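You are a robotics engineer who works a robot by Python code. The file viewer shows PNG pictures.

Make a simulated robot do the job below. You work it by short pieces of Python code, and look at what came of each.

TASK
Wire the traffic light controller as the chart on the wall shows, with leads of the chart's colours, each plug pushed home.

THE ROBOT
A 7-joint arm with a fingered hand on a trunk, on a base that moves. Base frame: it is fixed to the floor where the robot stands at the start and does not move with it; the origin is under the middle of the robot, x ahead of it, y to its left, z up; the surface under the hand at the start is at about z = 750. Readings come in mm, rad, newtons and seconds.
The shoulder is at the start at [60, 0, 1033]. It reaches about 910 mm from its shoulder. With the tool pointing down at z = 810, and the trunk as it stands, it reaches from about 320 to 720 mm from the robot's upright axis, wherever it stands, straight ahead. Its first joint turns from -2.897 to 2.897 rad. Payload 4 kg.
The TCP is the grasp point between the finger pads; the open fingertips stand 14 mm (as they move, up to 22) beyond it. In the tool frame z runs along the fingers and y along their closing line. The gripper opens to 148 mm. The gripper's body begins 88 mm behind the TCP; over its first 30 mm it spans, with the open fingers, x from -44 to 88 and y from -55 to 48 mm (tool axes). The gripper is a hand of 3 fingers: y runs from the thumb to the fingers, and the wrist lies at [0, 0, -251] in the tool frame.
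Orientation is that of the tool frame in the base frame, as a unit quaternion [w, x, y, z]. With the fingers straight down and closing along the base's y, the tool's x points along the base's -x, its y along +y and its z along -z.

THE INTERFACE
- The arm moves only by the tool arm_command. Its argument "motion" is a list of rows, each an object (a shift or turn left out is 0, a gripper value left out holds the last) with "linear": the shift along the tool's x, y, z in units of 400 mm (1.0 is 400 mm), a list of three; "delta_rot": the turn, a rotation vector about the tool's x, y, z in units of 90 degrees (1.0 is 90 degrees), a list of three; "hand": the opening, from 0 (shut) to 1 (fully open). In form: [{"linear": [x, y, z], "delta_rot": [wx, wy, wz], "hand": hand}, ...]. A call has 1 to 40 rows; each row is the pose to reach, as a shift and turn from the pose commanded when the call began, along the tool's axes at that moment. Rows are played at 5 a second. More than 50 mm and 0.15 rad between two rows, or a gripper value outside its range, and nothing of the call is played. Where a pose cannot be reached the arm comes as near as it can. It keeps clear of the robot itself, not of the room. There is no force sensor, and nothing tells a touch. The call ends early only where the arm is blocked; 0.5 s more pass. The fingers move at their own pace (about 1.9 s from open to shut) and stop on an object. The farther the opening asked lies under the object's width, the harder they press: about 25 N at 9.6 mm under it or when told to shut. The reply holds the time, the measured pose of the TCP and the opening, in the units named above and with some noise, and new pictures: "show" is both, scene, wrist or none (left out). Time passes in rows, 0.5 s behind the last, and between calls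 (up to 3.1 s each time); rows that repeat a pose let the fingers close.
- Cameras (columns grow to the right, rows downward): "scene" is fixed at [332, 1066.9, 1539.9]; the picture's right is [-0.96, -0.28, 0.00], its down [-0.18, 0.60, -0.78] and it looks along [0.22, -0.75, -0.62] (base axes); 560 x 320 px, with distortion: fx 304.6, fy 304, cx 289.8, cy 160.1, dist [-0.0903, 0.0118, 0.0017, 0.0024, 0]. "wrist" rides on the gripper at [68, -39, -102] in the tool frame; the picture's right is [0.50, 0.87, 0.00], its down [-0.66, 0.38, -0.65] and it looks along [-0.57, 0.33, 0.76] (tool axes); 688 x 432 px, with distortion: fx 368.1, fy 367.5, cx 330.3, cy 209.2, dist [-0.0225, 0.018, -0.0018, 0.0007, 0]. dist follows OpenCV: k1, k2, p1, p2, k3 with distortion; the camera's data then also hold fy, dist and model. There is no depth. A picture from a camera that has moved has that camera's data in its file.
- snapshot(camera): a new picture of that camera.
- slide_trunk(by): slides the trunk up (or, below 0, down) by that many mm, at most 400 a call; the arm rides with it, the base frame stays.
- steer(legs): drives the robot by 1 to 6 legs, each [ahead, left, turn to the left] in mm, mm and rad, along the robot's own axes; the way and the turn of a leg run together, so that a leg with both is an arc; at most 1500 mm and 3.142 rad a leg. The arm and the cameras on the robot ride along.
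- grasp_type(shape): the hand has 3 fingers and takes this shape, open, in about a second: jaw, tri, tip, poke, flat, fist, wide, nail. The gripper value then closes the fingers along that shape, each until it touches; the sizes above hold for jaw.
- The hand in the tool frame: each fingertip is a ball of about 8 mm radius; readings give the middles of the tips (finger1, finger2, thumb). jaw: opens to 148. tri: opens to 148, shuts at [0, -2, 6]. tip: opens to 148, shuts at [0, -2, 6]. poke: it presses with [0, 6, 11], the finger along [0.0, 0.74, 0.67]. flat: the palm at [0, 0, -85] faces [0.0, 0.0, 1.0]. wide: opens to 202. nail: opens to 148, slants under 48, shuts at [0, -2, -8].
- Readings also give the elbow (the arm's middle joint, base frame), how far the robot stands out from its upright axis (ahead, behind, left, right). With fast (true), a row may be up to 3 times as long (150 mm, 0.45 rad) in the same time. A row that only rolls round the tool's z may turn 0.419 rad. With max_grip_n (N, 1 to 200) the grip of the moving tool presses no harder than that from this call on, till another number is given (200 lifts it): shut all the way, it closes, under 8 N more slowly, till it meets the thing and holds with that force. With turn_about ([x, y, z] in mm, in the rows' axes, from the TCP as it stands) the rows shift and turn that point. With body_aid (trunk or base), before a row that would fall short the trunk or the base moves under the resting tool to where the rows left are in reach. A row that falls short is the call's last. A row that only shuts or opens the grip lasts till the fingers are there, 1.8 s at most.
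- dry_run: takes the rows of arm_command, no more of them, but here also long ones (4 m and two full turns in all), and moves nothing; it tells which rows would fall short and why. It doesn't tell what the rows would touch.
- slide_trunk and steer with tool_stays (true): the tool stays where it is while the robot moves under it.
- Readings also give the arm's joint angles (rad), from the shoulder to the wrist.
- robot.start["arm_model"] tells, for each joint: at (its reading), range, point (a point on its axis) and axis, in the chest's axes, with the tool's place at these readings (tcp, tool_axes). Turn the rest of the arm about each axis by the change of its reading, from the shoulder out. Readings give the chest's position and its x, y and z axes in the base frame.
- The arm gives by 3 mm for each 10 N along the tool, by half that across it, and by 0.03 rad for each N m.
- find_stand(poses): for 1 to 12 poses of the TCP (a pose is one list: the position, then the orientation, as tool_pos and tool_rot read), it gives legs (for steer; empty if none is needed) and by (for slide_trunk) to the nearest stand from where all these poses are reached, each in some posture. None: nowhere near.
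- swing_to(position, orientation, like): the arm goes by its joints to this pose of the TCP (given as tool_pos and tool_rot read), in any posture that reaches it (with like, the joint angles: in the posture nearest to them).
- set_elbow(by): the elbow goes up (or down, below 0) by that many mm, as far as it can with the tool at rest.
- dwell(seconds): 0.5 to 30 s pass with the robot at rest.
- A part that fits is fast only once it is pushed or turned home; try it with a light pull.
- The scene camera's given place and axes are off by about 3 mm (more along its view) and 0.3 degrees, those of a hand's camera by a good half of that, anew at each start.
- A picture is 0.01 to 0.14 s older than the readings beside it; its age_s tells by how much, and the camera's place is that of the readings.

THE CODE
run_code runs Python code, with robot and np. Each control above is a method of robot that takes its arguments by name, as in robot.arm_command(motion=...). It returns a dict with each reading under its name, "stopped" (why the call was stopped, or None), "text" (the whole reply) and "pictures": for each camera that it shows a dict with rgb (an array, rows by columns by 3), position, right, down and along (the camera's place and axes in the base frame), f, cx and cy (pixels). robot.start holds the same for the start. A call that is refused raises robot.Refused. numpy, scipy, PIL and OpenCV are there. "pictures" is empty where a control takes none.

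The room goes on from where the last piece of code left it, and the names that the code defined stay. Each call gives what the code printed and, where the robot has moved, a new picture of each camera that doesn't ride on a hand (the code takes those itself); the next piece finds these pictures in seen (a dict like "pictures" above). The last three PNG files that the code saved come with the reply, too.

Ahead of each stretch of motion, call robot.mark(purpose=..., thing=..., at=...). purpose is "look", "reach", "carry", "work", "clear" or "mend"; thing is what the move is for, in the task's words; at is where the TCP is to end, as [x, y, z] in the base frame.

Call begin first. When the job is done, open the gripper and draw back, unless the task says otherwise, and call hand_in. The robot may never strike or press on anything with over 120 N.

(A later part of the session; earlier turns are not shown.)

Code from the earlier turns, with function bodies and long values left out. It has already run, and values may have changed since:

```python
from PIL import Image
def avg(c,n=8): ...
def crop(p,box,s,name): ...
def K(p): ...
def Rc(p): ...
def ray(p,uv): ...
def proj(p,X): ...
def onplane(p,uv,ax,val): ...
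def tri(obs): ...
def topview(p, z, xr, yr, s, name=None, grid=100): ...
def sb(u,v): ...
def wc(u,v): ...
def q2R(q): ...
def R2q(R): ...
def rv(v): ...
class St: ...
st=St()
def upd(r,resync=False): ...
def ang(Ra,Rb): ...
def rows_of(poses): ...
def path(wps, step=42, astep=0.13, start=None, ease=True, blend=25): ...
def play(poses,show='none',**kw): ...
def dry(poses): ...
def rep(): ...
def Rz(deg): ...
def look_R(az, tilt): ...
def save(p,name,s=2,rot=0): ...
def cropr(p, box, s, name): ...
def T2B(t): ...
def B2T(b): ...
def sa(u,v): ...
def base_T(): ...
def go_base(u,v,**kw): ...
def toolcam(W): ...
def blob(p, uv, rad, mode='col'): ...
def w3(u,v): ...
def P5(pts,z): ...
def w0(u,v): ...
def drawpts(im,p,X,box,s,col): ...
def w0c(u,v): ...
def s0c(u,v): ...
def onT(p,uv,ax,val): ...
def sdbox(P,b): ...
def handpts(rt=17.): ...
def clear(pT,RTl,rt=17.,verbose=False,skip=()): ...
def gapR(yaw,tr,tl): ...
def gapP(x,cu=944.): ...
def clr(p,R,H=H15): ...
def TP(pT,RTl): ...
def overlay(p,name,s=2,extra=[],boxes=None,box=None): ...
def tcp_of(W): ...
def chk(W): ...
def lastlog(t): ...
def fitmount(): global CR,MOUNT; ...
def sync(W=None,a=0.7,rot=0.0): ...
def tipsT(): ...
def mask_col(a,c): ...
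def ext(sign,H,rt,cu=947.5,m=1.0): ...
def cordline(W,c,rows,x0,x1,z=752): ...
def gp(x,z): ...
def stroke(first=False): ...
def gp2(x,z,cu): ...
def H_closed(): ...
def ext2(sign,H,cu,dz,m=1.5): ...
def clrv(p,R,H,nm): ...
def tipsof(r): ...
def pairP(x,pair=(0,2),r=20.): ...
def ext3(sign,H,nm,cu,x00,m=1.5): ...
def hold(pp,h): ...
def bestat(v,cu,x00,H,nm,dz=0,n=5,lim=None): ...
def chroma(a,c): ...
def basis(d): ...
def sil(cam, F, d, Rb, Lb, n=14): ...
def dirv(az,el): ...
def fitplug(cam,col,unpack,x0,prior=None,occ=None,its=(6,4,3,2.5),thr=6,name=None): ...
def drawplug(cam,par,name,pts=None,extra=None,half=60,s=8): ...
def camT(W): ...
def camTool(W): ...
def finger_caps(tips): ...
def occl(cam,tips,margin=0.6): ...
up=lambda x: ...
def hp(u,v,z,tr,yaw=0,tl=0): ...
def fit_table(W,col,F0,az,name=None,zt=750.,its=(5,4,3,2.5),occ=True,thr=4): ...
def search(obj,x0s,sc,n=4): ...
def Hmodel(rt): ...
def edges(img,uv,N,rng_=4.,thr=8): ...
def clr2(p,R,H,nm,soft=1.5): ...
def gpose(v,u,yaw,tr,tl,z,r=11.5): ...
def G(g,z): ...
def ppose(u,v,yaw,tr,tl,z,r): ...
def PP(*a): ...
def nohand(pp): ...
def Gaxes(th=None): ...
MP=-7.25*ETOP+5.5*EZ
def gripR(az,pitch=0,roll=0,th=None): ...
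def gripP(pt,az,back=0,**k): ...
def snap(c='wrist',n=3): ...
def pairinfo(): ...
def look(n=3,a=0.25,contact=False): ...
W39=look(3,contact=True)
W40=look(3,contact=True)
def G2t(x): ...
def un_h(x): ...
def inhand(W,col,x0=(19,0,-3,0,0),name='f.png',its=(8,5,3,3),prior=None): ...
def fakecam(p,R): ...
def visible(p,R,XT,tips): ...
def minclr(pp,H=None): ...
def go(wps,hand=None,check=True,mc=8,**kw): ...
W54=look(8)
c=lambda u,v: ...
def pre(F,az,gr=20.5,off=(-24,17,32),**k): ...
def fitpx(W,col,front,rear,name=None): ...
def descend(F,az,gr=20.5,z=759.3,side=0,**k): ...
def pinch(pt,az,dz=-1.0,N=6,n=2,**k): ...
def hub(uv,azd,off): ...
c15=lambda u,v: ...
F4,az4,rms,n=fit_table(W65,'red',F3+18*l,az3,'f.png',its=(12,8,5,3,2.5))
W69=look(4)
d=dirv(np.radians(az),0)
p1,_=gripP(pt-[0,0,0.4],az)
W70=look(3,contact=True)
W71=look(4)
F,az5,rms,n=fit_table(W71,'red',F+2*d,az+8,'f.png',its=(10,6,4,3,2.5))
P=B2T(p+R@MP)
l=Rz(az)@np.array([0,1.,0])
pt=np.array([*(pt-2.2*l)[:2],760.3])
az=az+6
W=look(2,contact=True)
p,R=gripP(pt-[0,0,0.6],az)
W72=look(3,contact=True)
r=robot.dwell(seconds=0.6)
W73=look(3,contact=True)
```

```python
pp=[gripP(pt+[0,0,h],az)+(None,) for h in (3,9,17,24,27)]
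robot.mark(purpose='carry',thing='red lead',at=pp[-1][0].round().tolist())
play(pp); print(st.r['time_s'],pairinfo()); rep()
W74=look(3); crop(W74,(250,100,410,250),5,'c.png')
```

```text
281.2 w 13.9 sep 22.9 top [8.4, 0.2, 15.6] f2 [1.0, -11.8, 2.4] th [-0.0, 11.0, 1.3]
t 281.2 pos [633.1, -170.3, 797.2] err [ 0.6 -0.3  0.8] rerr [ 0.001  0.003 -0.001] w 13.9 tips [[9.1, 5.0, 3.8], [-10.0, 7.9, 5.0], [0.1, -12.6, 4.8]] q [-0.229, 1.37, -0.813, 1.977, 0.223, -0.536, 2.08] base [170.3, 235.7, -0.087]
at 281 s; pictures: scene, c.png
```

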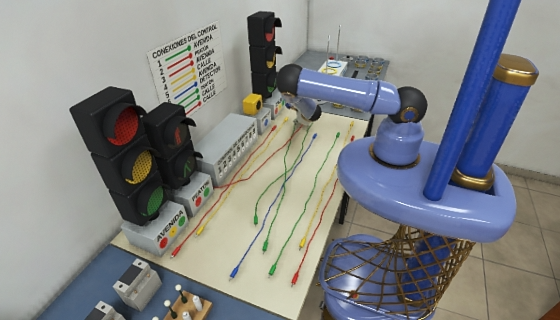

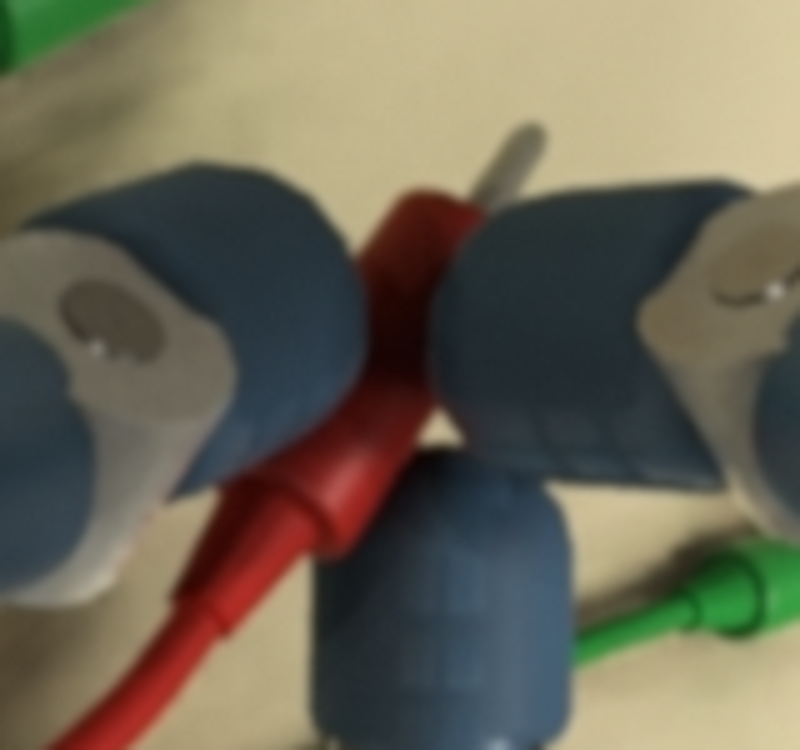

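```python
wpA=[gripP([640,-50,930],-75,pitch=22),gripP([615,110,1130],-75,pitch=52),gripP([570,300,1235],-65,pitch=68),gripP([525,432,1290],-55,pitch=72)]
wpB=[gripP([520,436,1400],-55,pitch=75)]
pp=path(wpA+wpB,step=25,astep=0.09); print(len(pp),minclr(pp)); print(dry(pp))
```

```text
38 112.6
every row is in reach
fingertips at the last pose, as now bent (base frame): [[550.0, 402.0, 1412.0], [545.0, 386.0, 1401.0], [566.0, 397.0, 1400.0]]
at 281 s; pictures: scene
```

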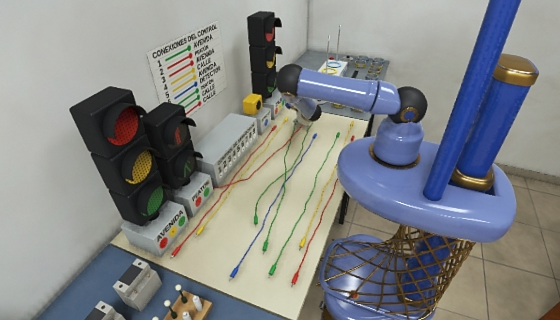

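```python
robot.mark(purpose='carry',thing='red lead, drawn out of the slot',at=wpB[-1][0].round().tolist())
pp=path(wpA,step=25,astep=0.09)
play(nohand(pp[:16])); print(st.r['time_s'],pairinfo(),B2T(st.r['elbow']).round(),st.r['joint angles'])
S=avg('scene',4); save(S,'s0.png',2)
if np.linalg.norm(np.subtract(*st.r['fingertips'][1:]))>20.5 and B2T(st.r['elbow'])[0]<650:
    play(nohand(pp[16:])); print(st.r['time_s'],pairinfo(),B2T(st.r['elbow']).round(),st.r['joint angles'])
S=avg('scene',8); save(S,'s.png',2.5); W75=look(3); save(W75,'w.png',1.5)
```

```text
284.9 w 11.1 sep 22.9 top [5.0, -0.9, 12.5] f2 [1.2, -11.4, 3.4] th [0.8, 11.2, 0.3] [309. 539. 978.] [-1.361, 2.018, -1.58, 2.217, 0.333, 0.482, 2.512]
288.3 w 11.0 sep 22.0 top [5.0, -0.9, 12.5] f2 [1.7, -10.6, 3.0] th [0.8, 11.2, 0.3] [142. 551. 984.] [-1.913, 2.028, -1.862, 2.129, -0.182, 0.813, 2.539]
at 288 s; pictures: scene, s0.png, s.png, w.png
```

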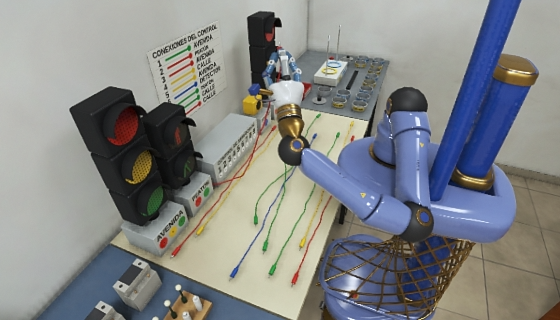

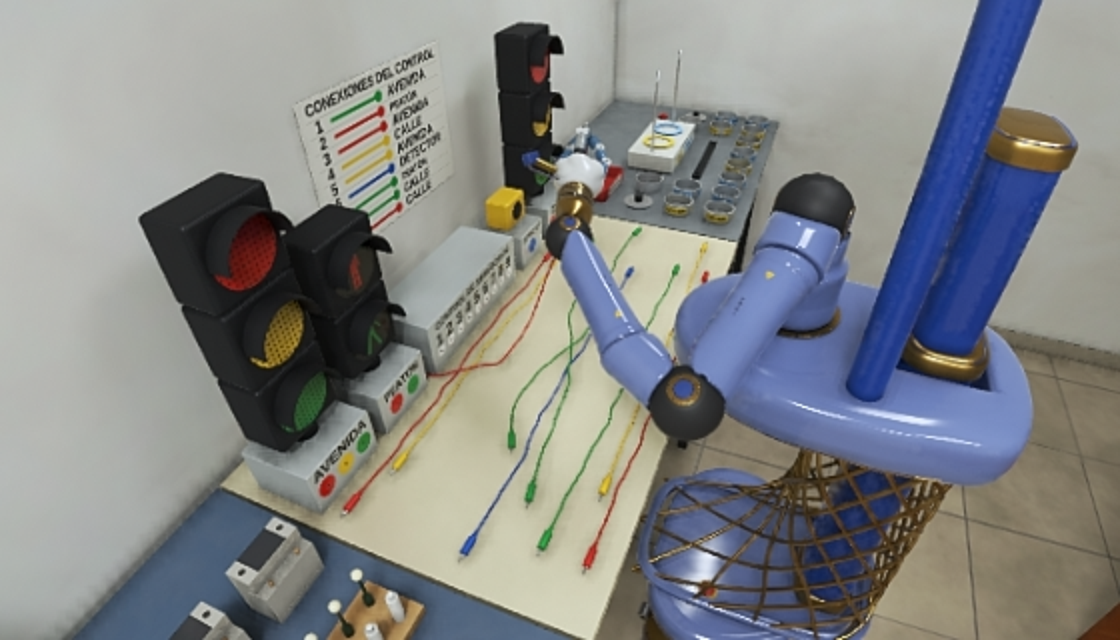

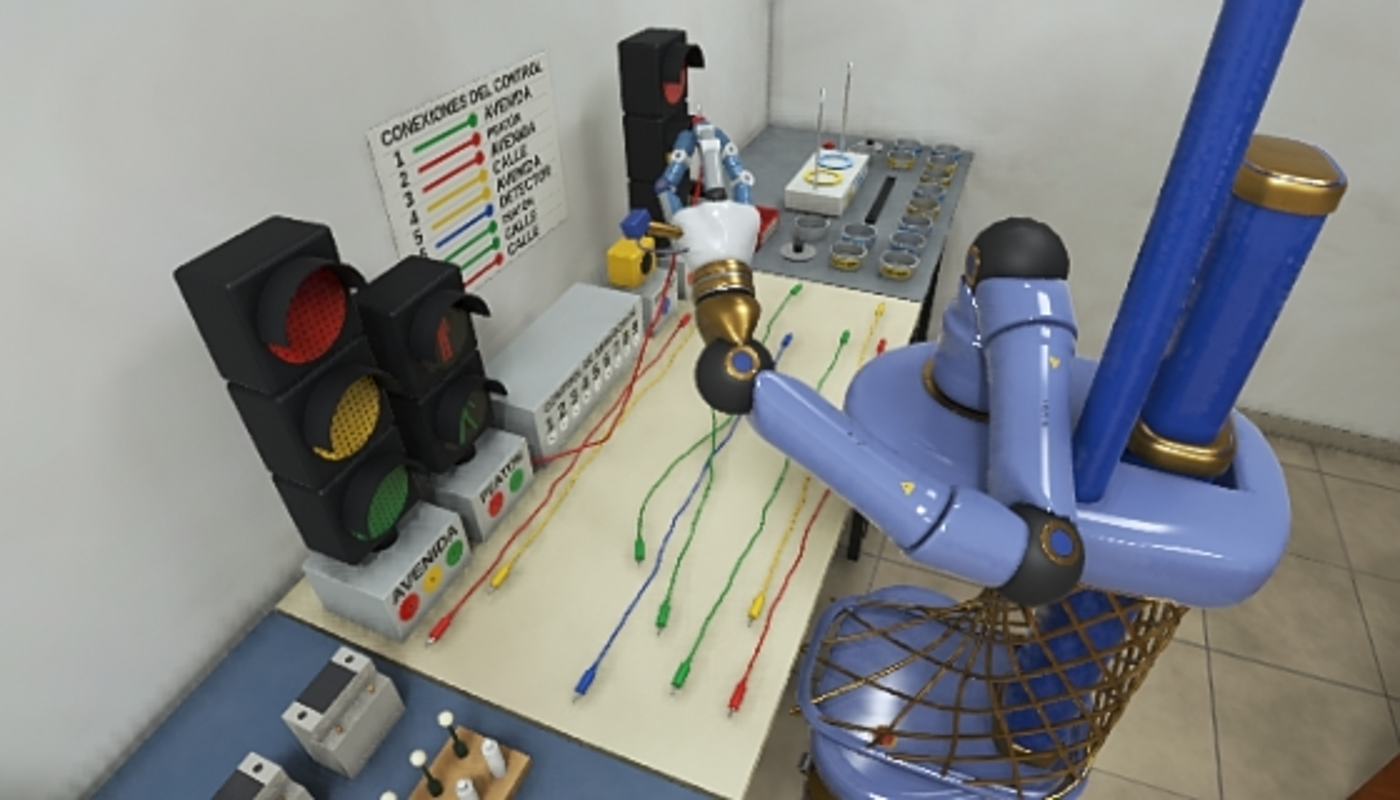

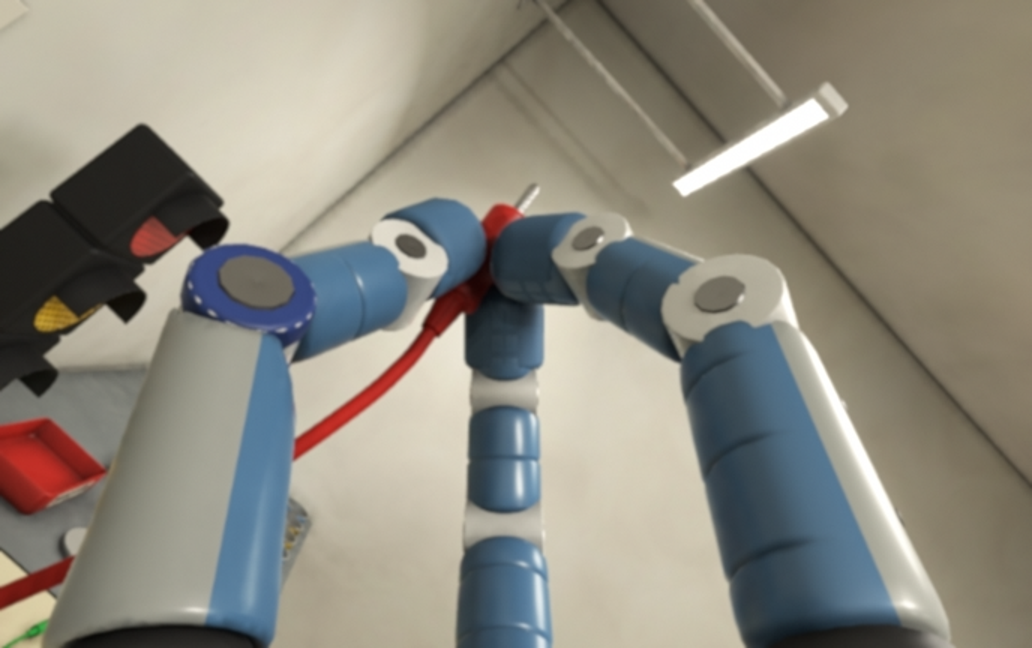

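```python
play(nohand(path([gripP([520,438,1390],-55,pitch=75)],step=14))); print(st.r['time_s'],pairinfo(),B2T(st.r['elbow']).round(),st.r['joint angles'])
S=avg('scene',8); crop(S,(150,90,330,230),6,'s.png')
```

```text
290.8 w 11.1 sep 21.9 top [5.0, -0.9, 12.5] f2 [1.7, -10.6, 3.0] th [-0.4, 11.1, 1.2] [ 163.  572. 1042.] [-1.827, 1.864, -2.073, 2.059, -0.368, 0.717, 2.485]
at 292 s; pictures: scene, s.png
```

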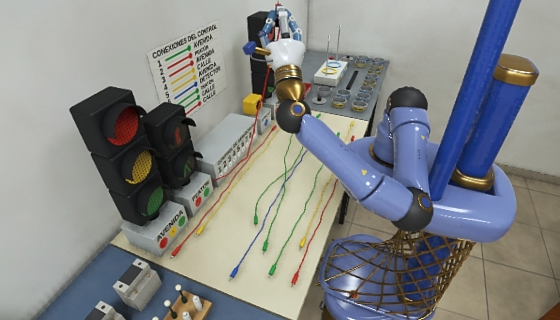

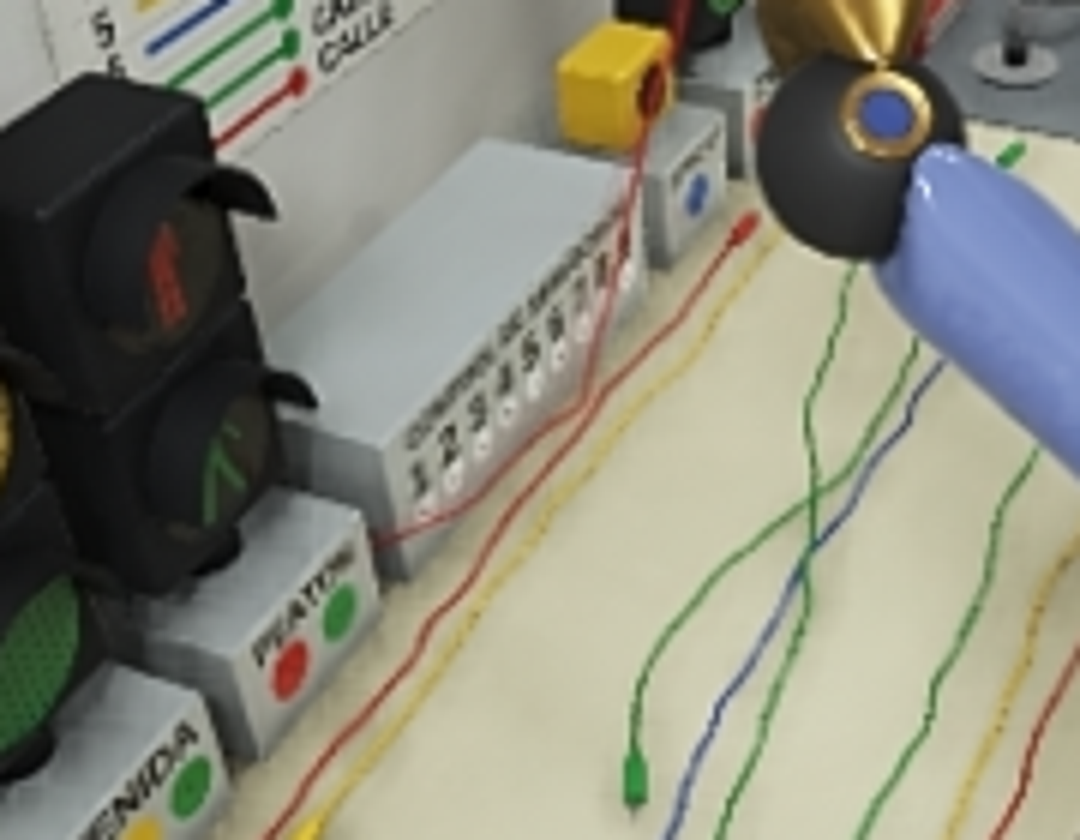

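```python
c=lambda u,v:(150+(u+.5)/6-.5,90+(v+.5)/6-.5)
X=onT(S,[c(*q) for q in [(378,545),(440,520),(490,485),(540,435),(580,405),(597,340),(620,250),(640,150),(665,70),(685,5)]],1,434); print(X.round())
X=np.vstack([X,[520,438,1375]]); print(np.linalg.norm(np.diff(X,axis=0),axis=1).sum())
for wp in ([gripP([420,440,1400],-70,pitch=75)],[gripP([400,440,1420],-90,pitch=80)],[gripP([450,440,1440],-60,pitch=78)]):
    print(dry(path(wp,step=14)))
```

```text
[[ 801.  434.  795.]
 [ 751.  434.  832.]
 [ 712.  434.  871.]
 [ 674.  434.  918.]
 [ 647.  434.  947.]
 [ 632.  434.  993.]
 [ 614.  434. 1052.]
 [ 599.  434. 1112.]
 [ 583.  434. 1156.]
 [ 571.  434. 1190.]]
664.2022561123248
every row is in reach
fingertips at the last pose, as now bent (base frame): [[469.0, 377.0, 1393.0], [460.0, 366.0, 1387.0], [482.0, 369.0, 1385.0]]
every row is in reach
fingertips at the last pose, as now bent (base frame): [[453.0, 380.0, 1412.0], [442.0, 372.0, 1407.0], [463.0, 367.0, 1405.0]]
every row is in reach
fingertips at the last pose, as now bent (base frame): [[497.0, 371.0, 1432.0], [491.0, 358.0, 1426.0], [511.0, 365.0, 1425.0]]
at 292 s; pictures: scene
```

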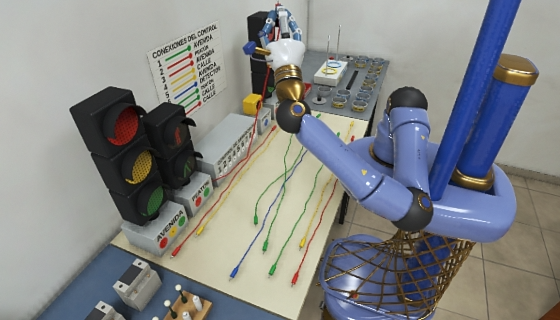

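```python
play(nohand(path([gripP([430,440,1425],-68,pitch=76)],step=12))); print(st.r['time_s'],pairinfo(),B2T(st.r['elbow']).round(),st.r['joint angles'])
S=avg('scene',8); crop(S,(150,90,330,230),6,'s.png')
```

```text
294.9 w 11.1 sep 21.9 top [8.0, -0.7, 14.2] f2 [1.7, -10.6, 3.0] th [-0.4, 11.1, 1.2] [ 135.  571. 1046.] [-1.895, 1.871, -2.203, 2.047, -0.415, 0.897, 2.208]
at 295 s; pictures: scene, s.png
```

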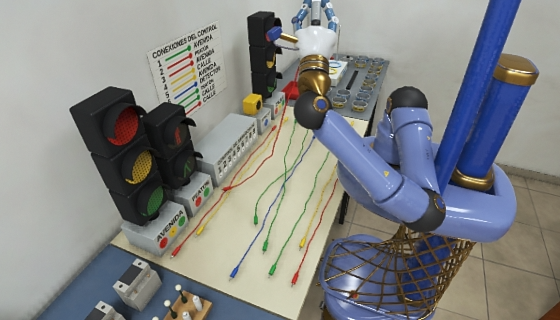

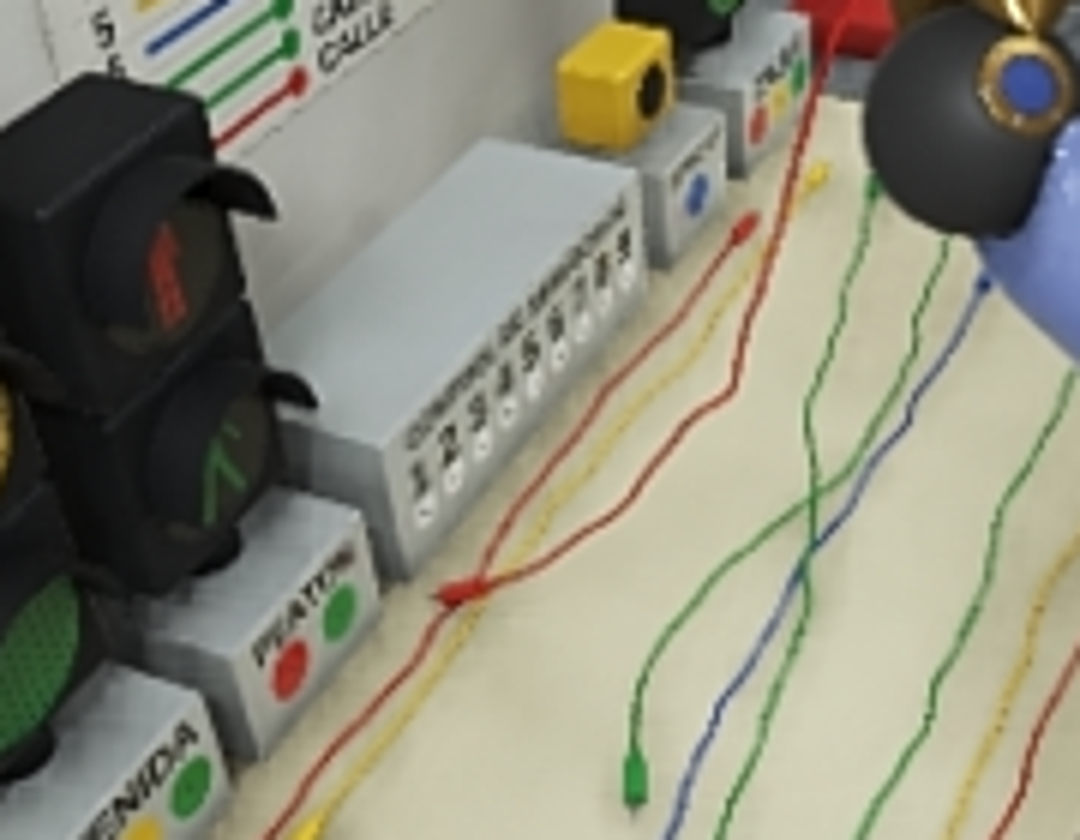

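```python
print(onT(S,[c(447,597),c(482,586)],2,761).round())
wp=[gripP([385,440,1436],-76,pitch=77)]
go(wp,step=10); print(st.r['time_s'],pairinfo(),B2T(st.r['elbow']).round(),st.r['joint angles'])
S=avg('scene',8); crop(S,(150,90,330,230),6,'s.png')
```

```text
[[761. 429. 761.]
 [745. 412. 761.]]
296.6 w 8.9 sep 20.2 top [11.4, 0.1, 15.7] f2 [0.1, -10.8, 0.2] th [1.6, 9.3, 1.3] [ 133.  568. 1036.] [-1.894, 1.904, -2.271, 2.039, -0.449, 0.974, 2.065]
at 297 s; pictures: scene, s.png
```

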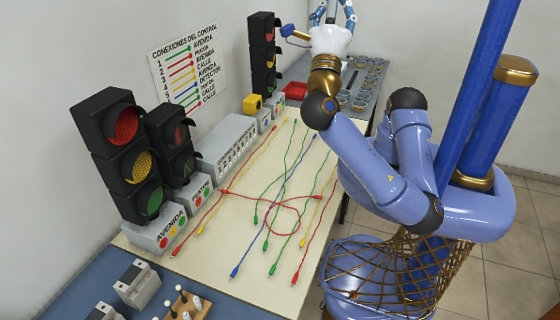

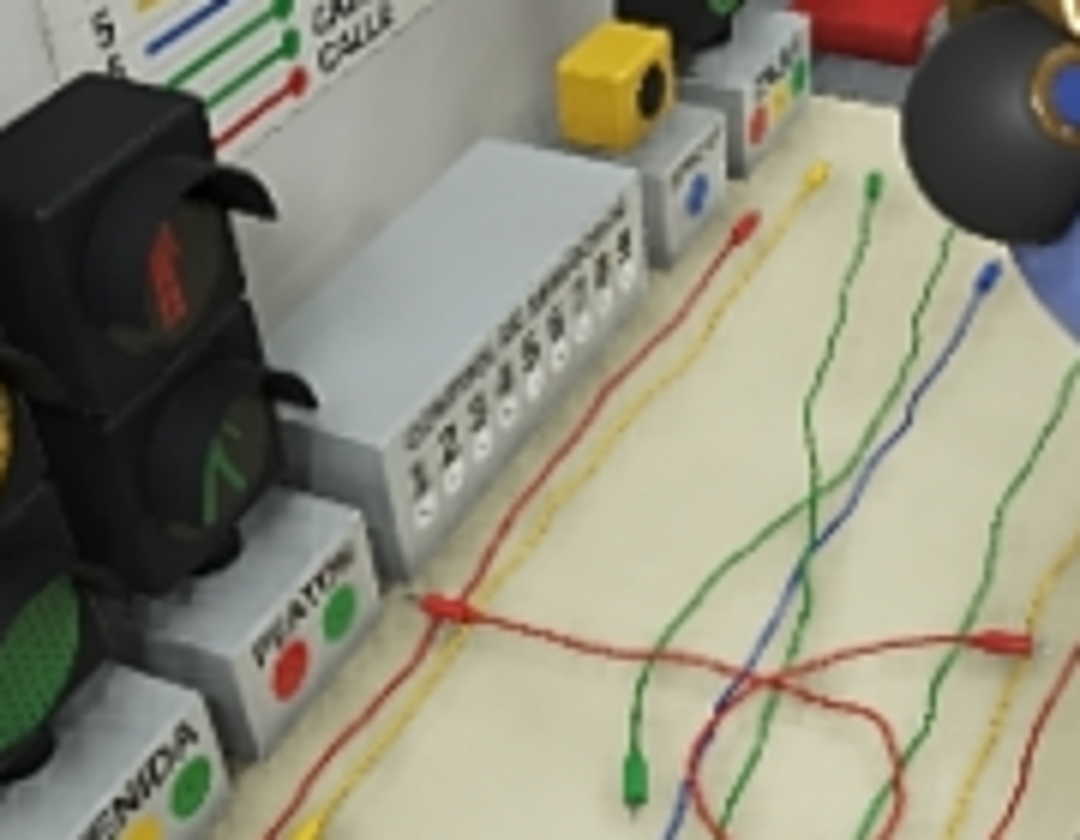

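```python
S=avg('scene',12)
print(onT(S,[c(424,603),c(462,611)],2,761).round(1)); print(onT(S,[c(1030,644),c(985,640)],2,759).round(1))
def topT(W,z,ur,vr,s,name):
    return topview(camT(W),z,ur,vr,s,name)
topT(S,753,(330,830),(-290,790),1.3,'t.png');
```

```text
[[771.1 438.7 761. ]
 [745.6 436.1 761. ]]
[[416.5 334.  759. ]
 [442.5 340.6 759. ]]
at 297 s; pictures: t.png
```

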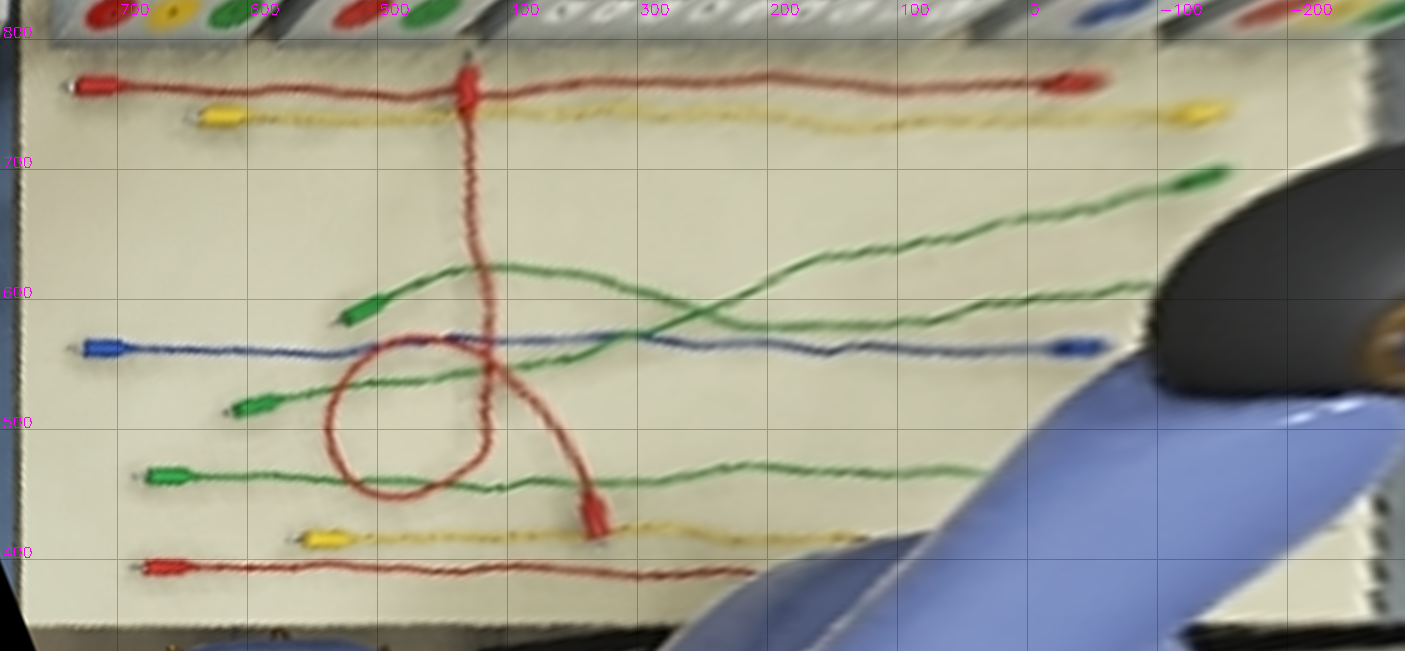

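```python
def pre(F,az,gr=20.5,off=(-24,17,32),**k):
    d=dirv(np.radians(az),0); pt=np.array(F,float)-gr*d; pt[2]=F[2]+3
    return gripP(pt+Rz(az)@np.array(off,float),az,**k)
F0=np.array([771,437,761.]); az=2
wp=[gripP([520,440,1230],-50,pitch=45),gripP([650,450,930],-12,pitch=8),pre(F0,az)]
robot.mark(purpose='reach',thing='plug of the red lead',at=wp[-1][0].round().tolist())
go(wp,hand=19/148,max_grip_n=200); rep(); print(B2T(st.r['elbow']).round())
W76=look(6); save(W76,'w.png',2)
```

```text
NOT PLAYED: clearance 40.3 would fall short: row 6, 7, 8, 9, 10, 11, 12, 13, 14, 15, 16, 17, 18, 19 (row 6: the arm would meet the robot's body; short by 28.0 mm and 0.087 rad; another posture of the arm reaches the last pose; with body_aid the robot looks for a place from which the rows are in reach)
fingertips at the last pose, as now bent (base frame): [[779.0, 345.0, 792.0], [767.0, 335.0, 777.0], [770.0, 356.0, 777.0]]
t 296.6 pos [436.3, 379.6, 1422.5] err [ 16.6 -34.8 -15.1] rerr [ 0.026  0.013 -0.072] w 8.9 tips [[10.6, 6.0, 6.2], [-11.5, 5.8, 5.5], [0.1, -10.7, 6.1]] q [-1.894, 1.904, -2.271, 2.039, -0.449, 0.974, 2.065] base [170.3, 235.7, -0.087]
[ 133.  568. 1036.]
at 297 s; pictures: scene, w.png
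```

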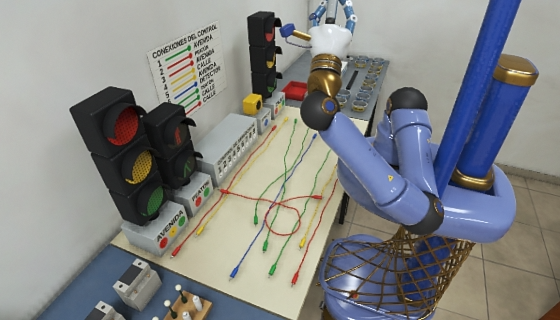

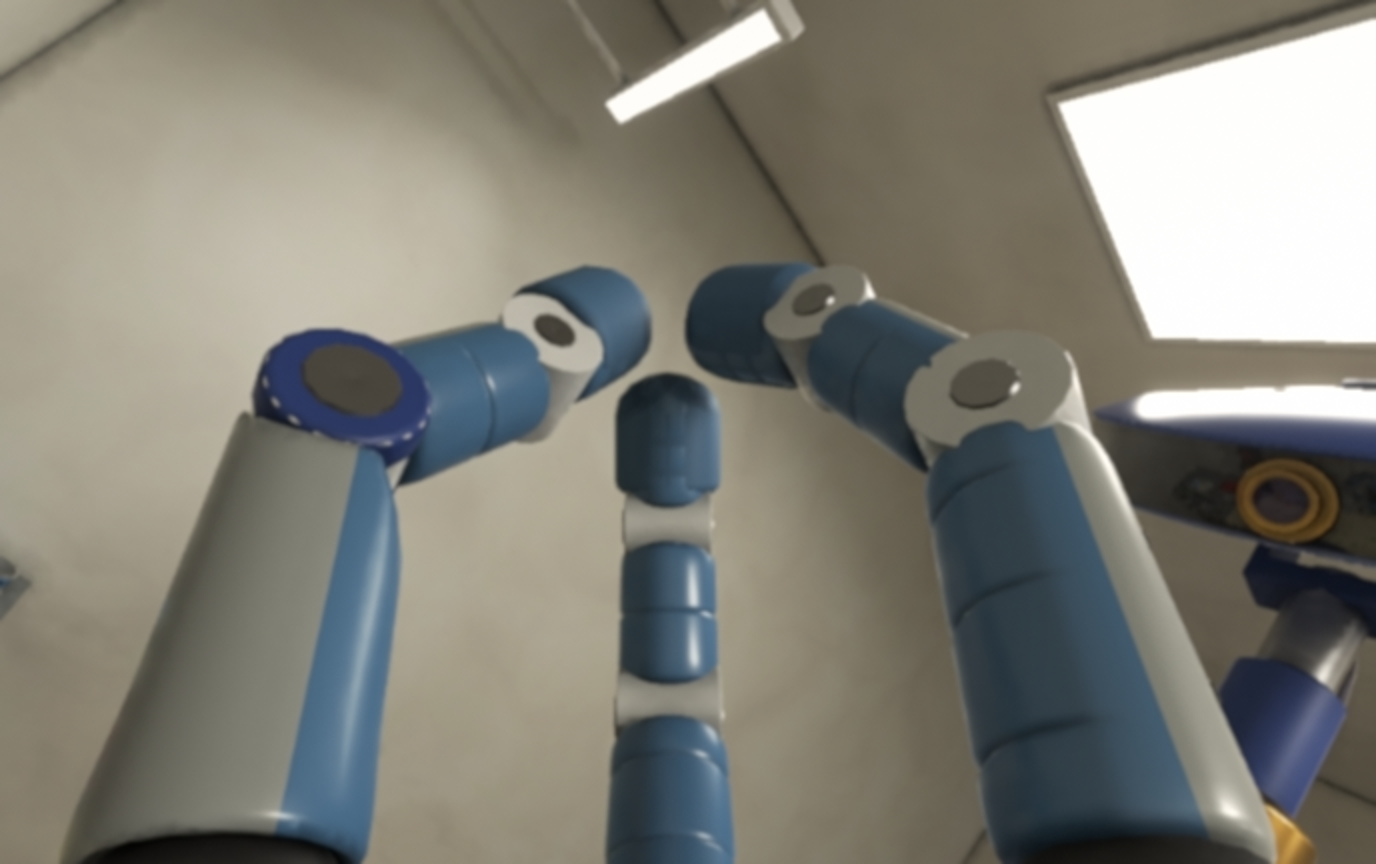

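```python
print(st.r['text'][:600])
upd(st.r,True); W=look(4,a=0.5)
for wp in ([gripP([560,380,1330],-60,pitch=60),gripP([660,380,1100],-45,pitch=20),gripP([700,430,900],-15,pitch=0),pre(F0,az)],
           [gripP([600,400,1330],-55,pitch=50),gripP([690,420,1080],-30,pitch=0),pre(F0,az)]):
    pp=path(wp); print(len(pp),minclr(pp),dry(pp)[:300])
```

```text
time_s: 296.6
tool_pos: [436.3, 379.6, 1422.5]
tool_rot: [0.77, 0.367, -0.186, 0.488]
grip_width: 8.9
shape: jaw
fingertips: [[10.6, 6.0, 6.2], [-11.5, 5.8, 5.5], [0.1, -10.7, 6.1]]
joint angles: [-1.894, 1.904, -2.271, 2.039, -0.449, 0.974, 2.065]
elbow: [180.9, 554.7, 1036.0]
joints allow a turn about the tool's z of: [1.222, 0.0]
trunk travel left (down, up): [-558.0, 32.0]
robot x, y, heading: [170.3, 235.7, -0.087]
stands out: [325.0, 311.0, 415.0, 308.0]
chest position: [169.8, 235.2, 1122.5]
chest axes: [[0.996, -0.0888, 0.0001], [0.0888, 0.996, -0.0002], [-0.0001, 0.0002, 1.0]]
20 40.3 every row is in reach
fingertips at the last pose, as now bent (base frame): [[773.0, 388.0, 813.0], [761.0, 377.0, 797.0], [763.0, 398.0, 798.0]]
21 35.1 every row is in reach
fingertips at the last pose, as now bent (base frame): [[773.0, 388.0, 813.0], [761.0, 377.0, 797.0], [763.0, 398.0, 798.0]]
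at 297 s; pictures: scene
```

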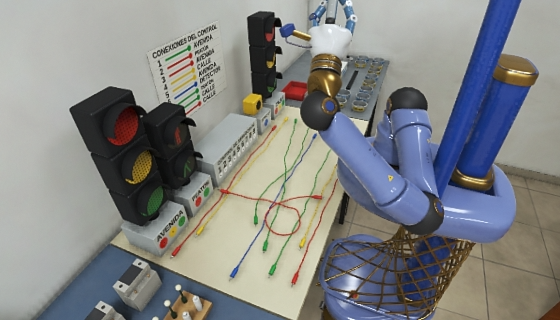

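```python
wp=[gripP([560,380,1330],-60,pitch=60),gripP([660,380,1100],-45,pitch=20),gripP([700,430,900],-15,pitch=0),pre(F0,az)]
go(wp,hand=19/148,max_grip_n=200); rep(); print(B2T(st.r['elbow']).round())
W76=look(6); save(W76,'w.png',2); print(W76['res'])
```

```text
t 301.6 pos [759.7, 386.8, 806.2] err [-1.7 -2.   1.1] rerr [-0.006 -0.001 -0.002] w 18.5 tips [[15.5, 7.8, 5.6], [-15.1, 9.2, 5.2], [0.1, -16.5, 5.8]] q [-1.356, 1.379, -0.859, 2.054, 0.147, -0.583, 2.183] base [170.3, 235.7, -0.087]
[ 308.  570. 1165.]
[-1.22198954 -1.62790728  1.2707812 ]
at 302 s; pictures: scene, w.png
```

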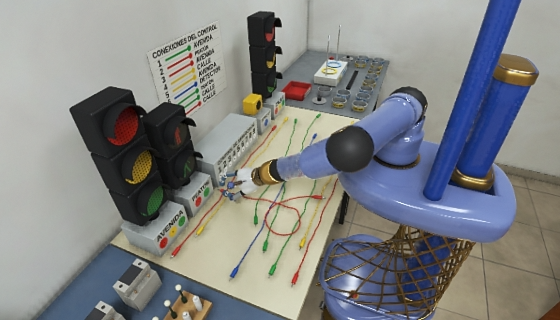

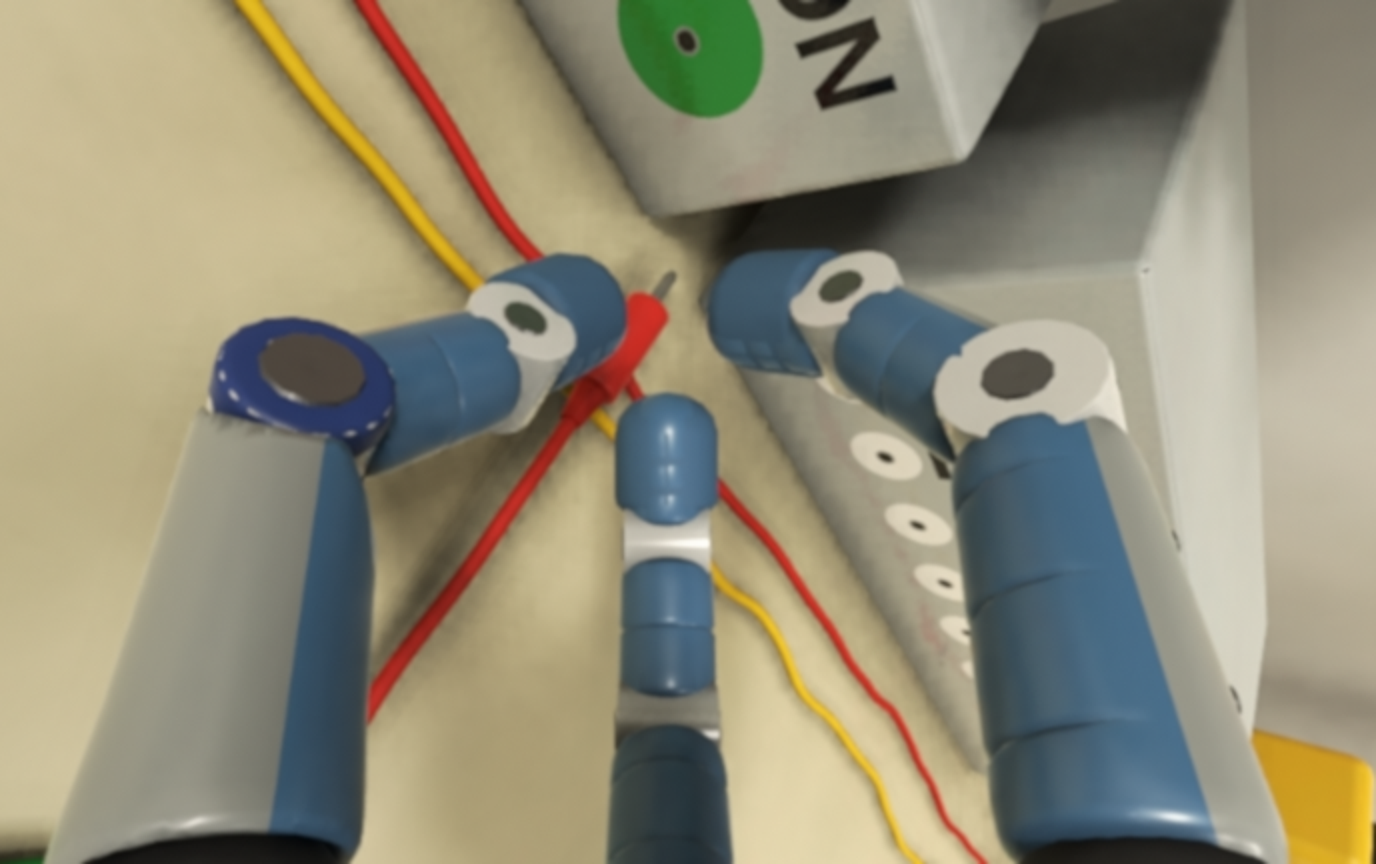

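```python
a=np.array(crop(W76,(313,0,373,45),10,'a.png')); b=np.array(crop(W76,(413,206,473,251),10,'b.png')); c_=np.array(crop(W39,(410,0,470,45),10,'b.png')); d_=np.array(crop(W39,(438,63,498,108),10,'b.png'))
Image.fromarray(np.vstack([np.hstack([a,b]),np.hstack([c_,d_])])).save('a.png'); crop(W76,(260,110,380,230),8,'b.png');
```

```text
at 302 s; pictures: a.png, b.png
```

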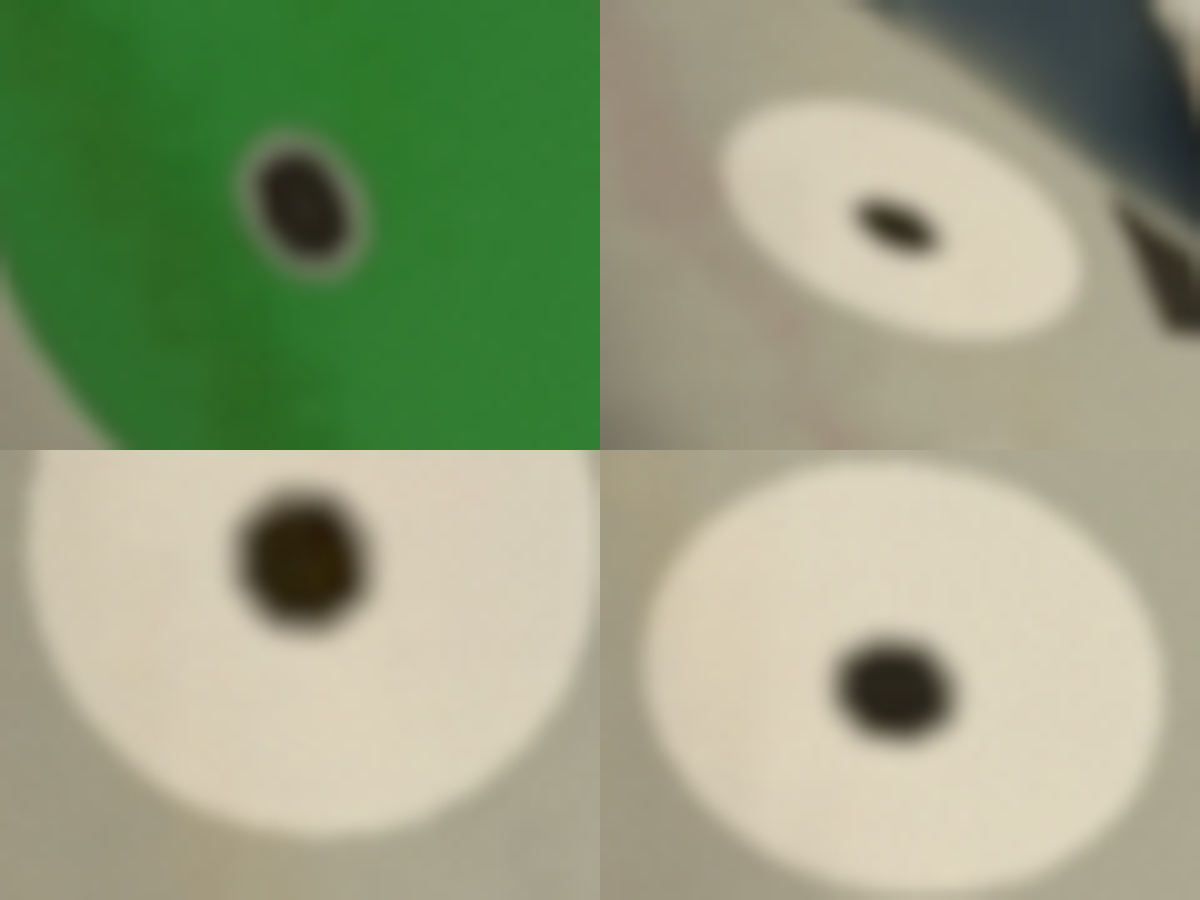

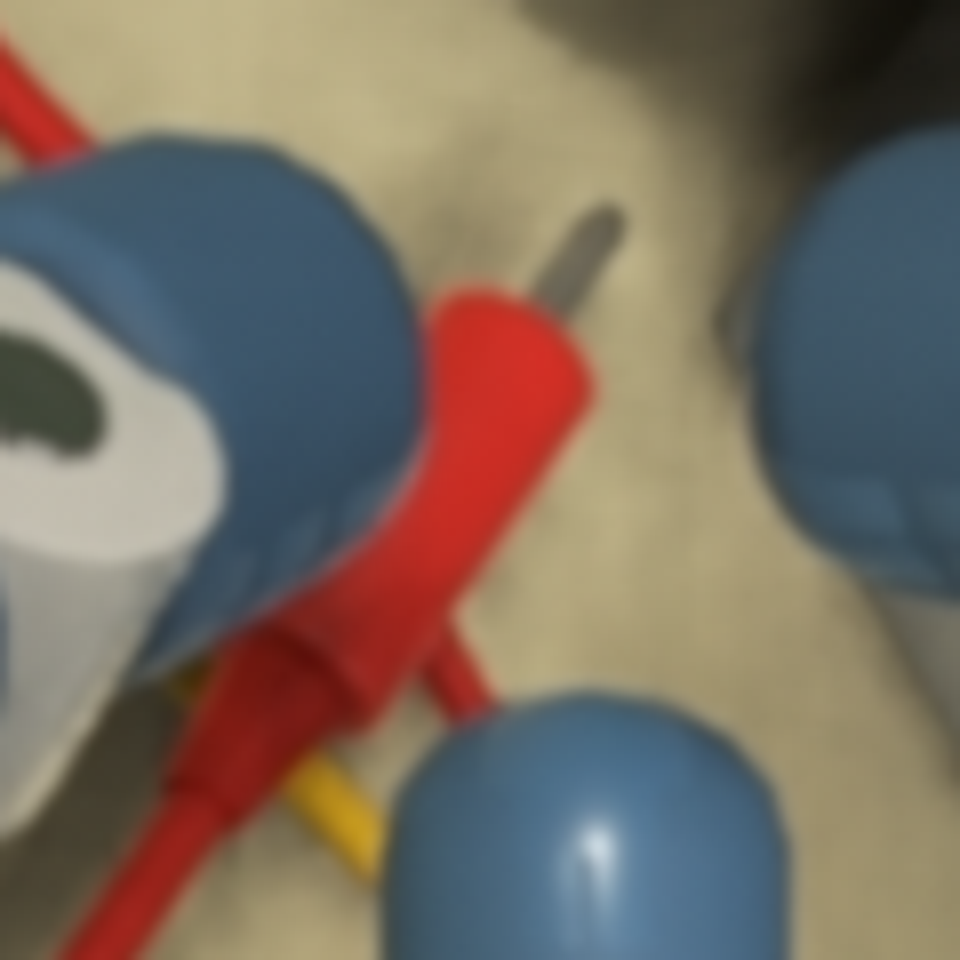

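```python
from scipy import ndimage as ndi
def hole(W,uv,R=9):
    g=W['rgb'].mean(2); H,Wd=g.shape; u0,v0=int(round(uv[0])),int(round(uv[1]))
    if not(4<=u0<Wd-4 and 4<=v0<H-4): return None
    x0,x1,y0,y1=max(u0-R,0),min(u0+R+1,Wd),max(v0-R,0),min(v0+R+1,H)
    sm=ndi.gaussian_filter(g,1.2)[y0:y1,x0:x1]; j,i=np.unravel_index(sm.argmin(),sm.shape); u0,v0=x0+i,y0+j
    R=13; x0,x1,y0,y1=max(u0-R,0),min(u0+R+1,Wd),max(v0-R,0),min(v0+R+1,H); w=g[y0:y1,x0:x1]
    lo=ndi.gaussian_filter(g,0.7)[v0,u0]; hi=np.percentile(w,65); thr=lo+0.5*(hi-lo)
    z=ndi.zoom(w,4,order=1,grid_mode=True,mode='nearest'); lab,n=ndi.label(z<thr); L=lab[(v0-y0)*4+2,(u0-x0)*4+2]
    if L==0: return None
    m=lab==L
    if m[0].any() or m[-1].any() or m[:,0].any() or m[:,-1].any(): return None
    yy,xx=np.nonzero(m); return np.array([x0+(xx.mean()+.5)/4-.5,y0+(yy.mean()+.5)/4-.5])
OBS=[]
def addobs(W,d):
    for k_,uv in d.items():
        h=hole(W,w3(*uv)); 
        if h is not None: OBS.append((W,k_,h))
        print(k_,None if h is None else (h.round(1),onT(W,[h],0,790)[0].round(1)))
addobs(W39,{5:(880,21),6:(935,173),7:(978,291)}); print()
addobs(W40,{5:(893,20),6:(947,175),7:(988,295)}); print()
addobs(W54,{1:(634,336),4:(736,639),5:(764,720),6:(789,793)}); print()
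addobs(W76,{'PEg':(687,40),1:(885,457),2:(918,524),3:(945,583)})
```

```text
5 (array([439.8,  10.7]), array([790. , 246.3, 786.9]))
6 (array([467. ,  86.6]), array([790. , 211.3, 786.9]))
7 (array([488. , 145.8]), array([790. , 176.2, 786.8]))

5 (array([446.3,  10.2]), array([790. , 246.5, 788. ]))
6 (array([473.1,  87.4]), array([790. , 211.5, 787.9]))
7 (array([493.7, 147.4]), array([790. , 176.6, 787.9]))

1 (array([316.5, 167.7]), array([790. , 386.3, 790.5]))
4 (array([367.5, 319.2]), array([790. , 280.9, 790.2]))
5 (array([381.1, 359.5]), array([790. , 245.8, 790.1]))
6 (array([393.4, 396. ]), array([790. , 210.7, 790. ]))

PEg (array([342.8,  20.2]), array([790. , 484.4, 788.1]))
1 (array([442.2, 228.2]), array([790. , 352.1, 788.1]))
2 (array([458.4, 262.3]), array([790., 317., 788.]))
3 None
at 302 s; pictures: none, as the robot has not moved
```

```python
SOCK={n:np.array([790,387.0-35.15*(n-1),788.]) for n in range(1,10)}; SOCK['PEg']=np.array([790,484.4,788.])
Rf=onT(W76,[w3(*q) for q in [(480,180),(530,250),(633,388),(725,490)]],2,752.4); print(Rf.round(1))
Yf=onT(W76,[w3(*q) for q in [(420,220),(472,283),(604,422),(720,578)]],2,752.4); print(Yf.round(1))
cam=camT(W76); oc=occl(camTool(W76),W76['tips'],0.8)
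uc=Rf[1:3,0].mean()
def un(x):
    dd=dirv(x[3],x[4]); return (np.array(x[:3]),dd,5.95,26.8)
def prior(x):
    dd=dirv(x[3],x[4]); zc=x[2]+(uc-x[0])/dd[0]*dd[2]; return [(zc-760.75)/0.3]
for el0 in (0,-0.15):
    x,rms,n=fitplug(cam,'red',un,[*onT(W76,[w3(648,310)],2,760.7+el0*18)[0],0.03,el0],prior=prior,occ=oc,its=(6,4,3,2.5),thr=4,name='f.png'); print(x[:3].round(1),np.degrees(x[3:]).round(1),rms,n)
```

```text
[[751.9 483.7 752.4]
 [751.9 464.8 752.4]
 [752.9 418.4 752.4]
 [758.7 367.8 752.4]]
[[734.3 486.1 752.4]
 [734.7 469.3 752.4]
 [739.6 419.5 752.4]
 [738.2 349.6 752.4]]
[764.9 435.1 760.5] [ 2.  -1.1] 0.24657492926454058 25
[764.9 435.1 760.5] [ 2. -1.] 0.23114308819767684 25
at 302 s; pictures: f.png
```

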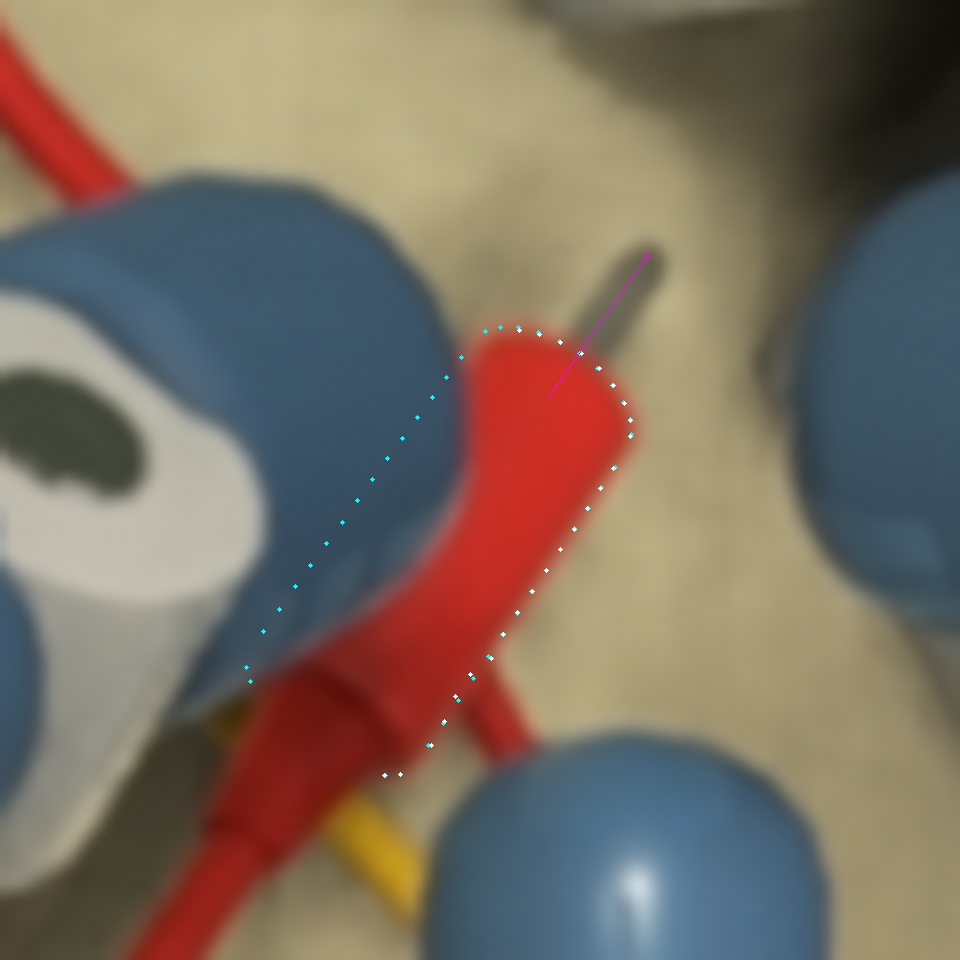

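```python
F=x[:3].copy(); az=2.0
robot.mark(purpose='reach',thing='plug of the red lead',at=gripP(F-[20,0,-4],az)[0].round().tolist())
pt=descend(F,az,gr=19.5,z=764.6); rep()
W77=look(3,contact=True); print(W77['res']); xh=inhand(W77,'red',(19.5,0,-4,0,0),name='f.png',prior=lambda x:[(x[4]+0.02)/0.03,(x[2]+4)/1.5])
```

```text
down 302.9 w 18.5 sep 29.9 top [13.8, 1.0, 20.3] f2 [-0.9, -15.5, -0.8] th [-0.3, 14.3, -0.9]
t 302.9 pos [779.4, 369.4, 774.1] err [0.1 0.1 0.4] rerr [-0.004 -0.001 -0.002] w 18.5 tips [[15.5, 7.8, 5.6], [-15.1, 9.2, 5.2], [0.1, -16.5, 5.8]] q [-1.272, 1.487, -0.836, 1.957, 0.164, -0.62, 2.197] base [170.3, 235.7, -0.087]
[ 0.55485501 -0.30188442  1.0048034 ]
in hand F [19.9 -1.5 -4.8] az,el [-0.6 -1.5] rms 0.11 19
at 303 s; pictures: scene, f.png
```

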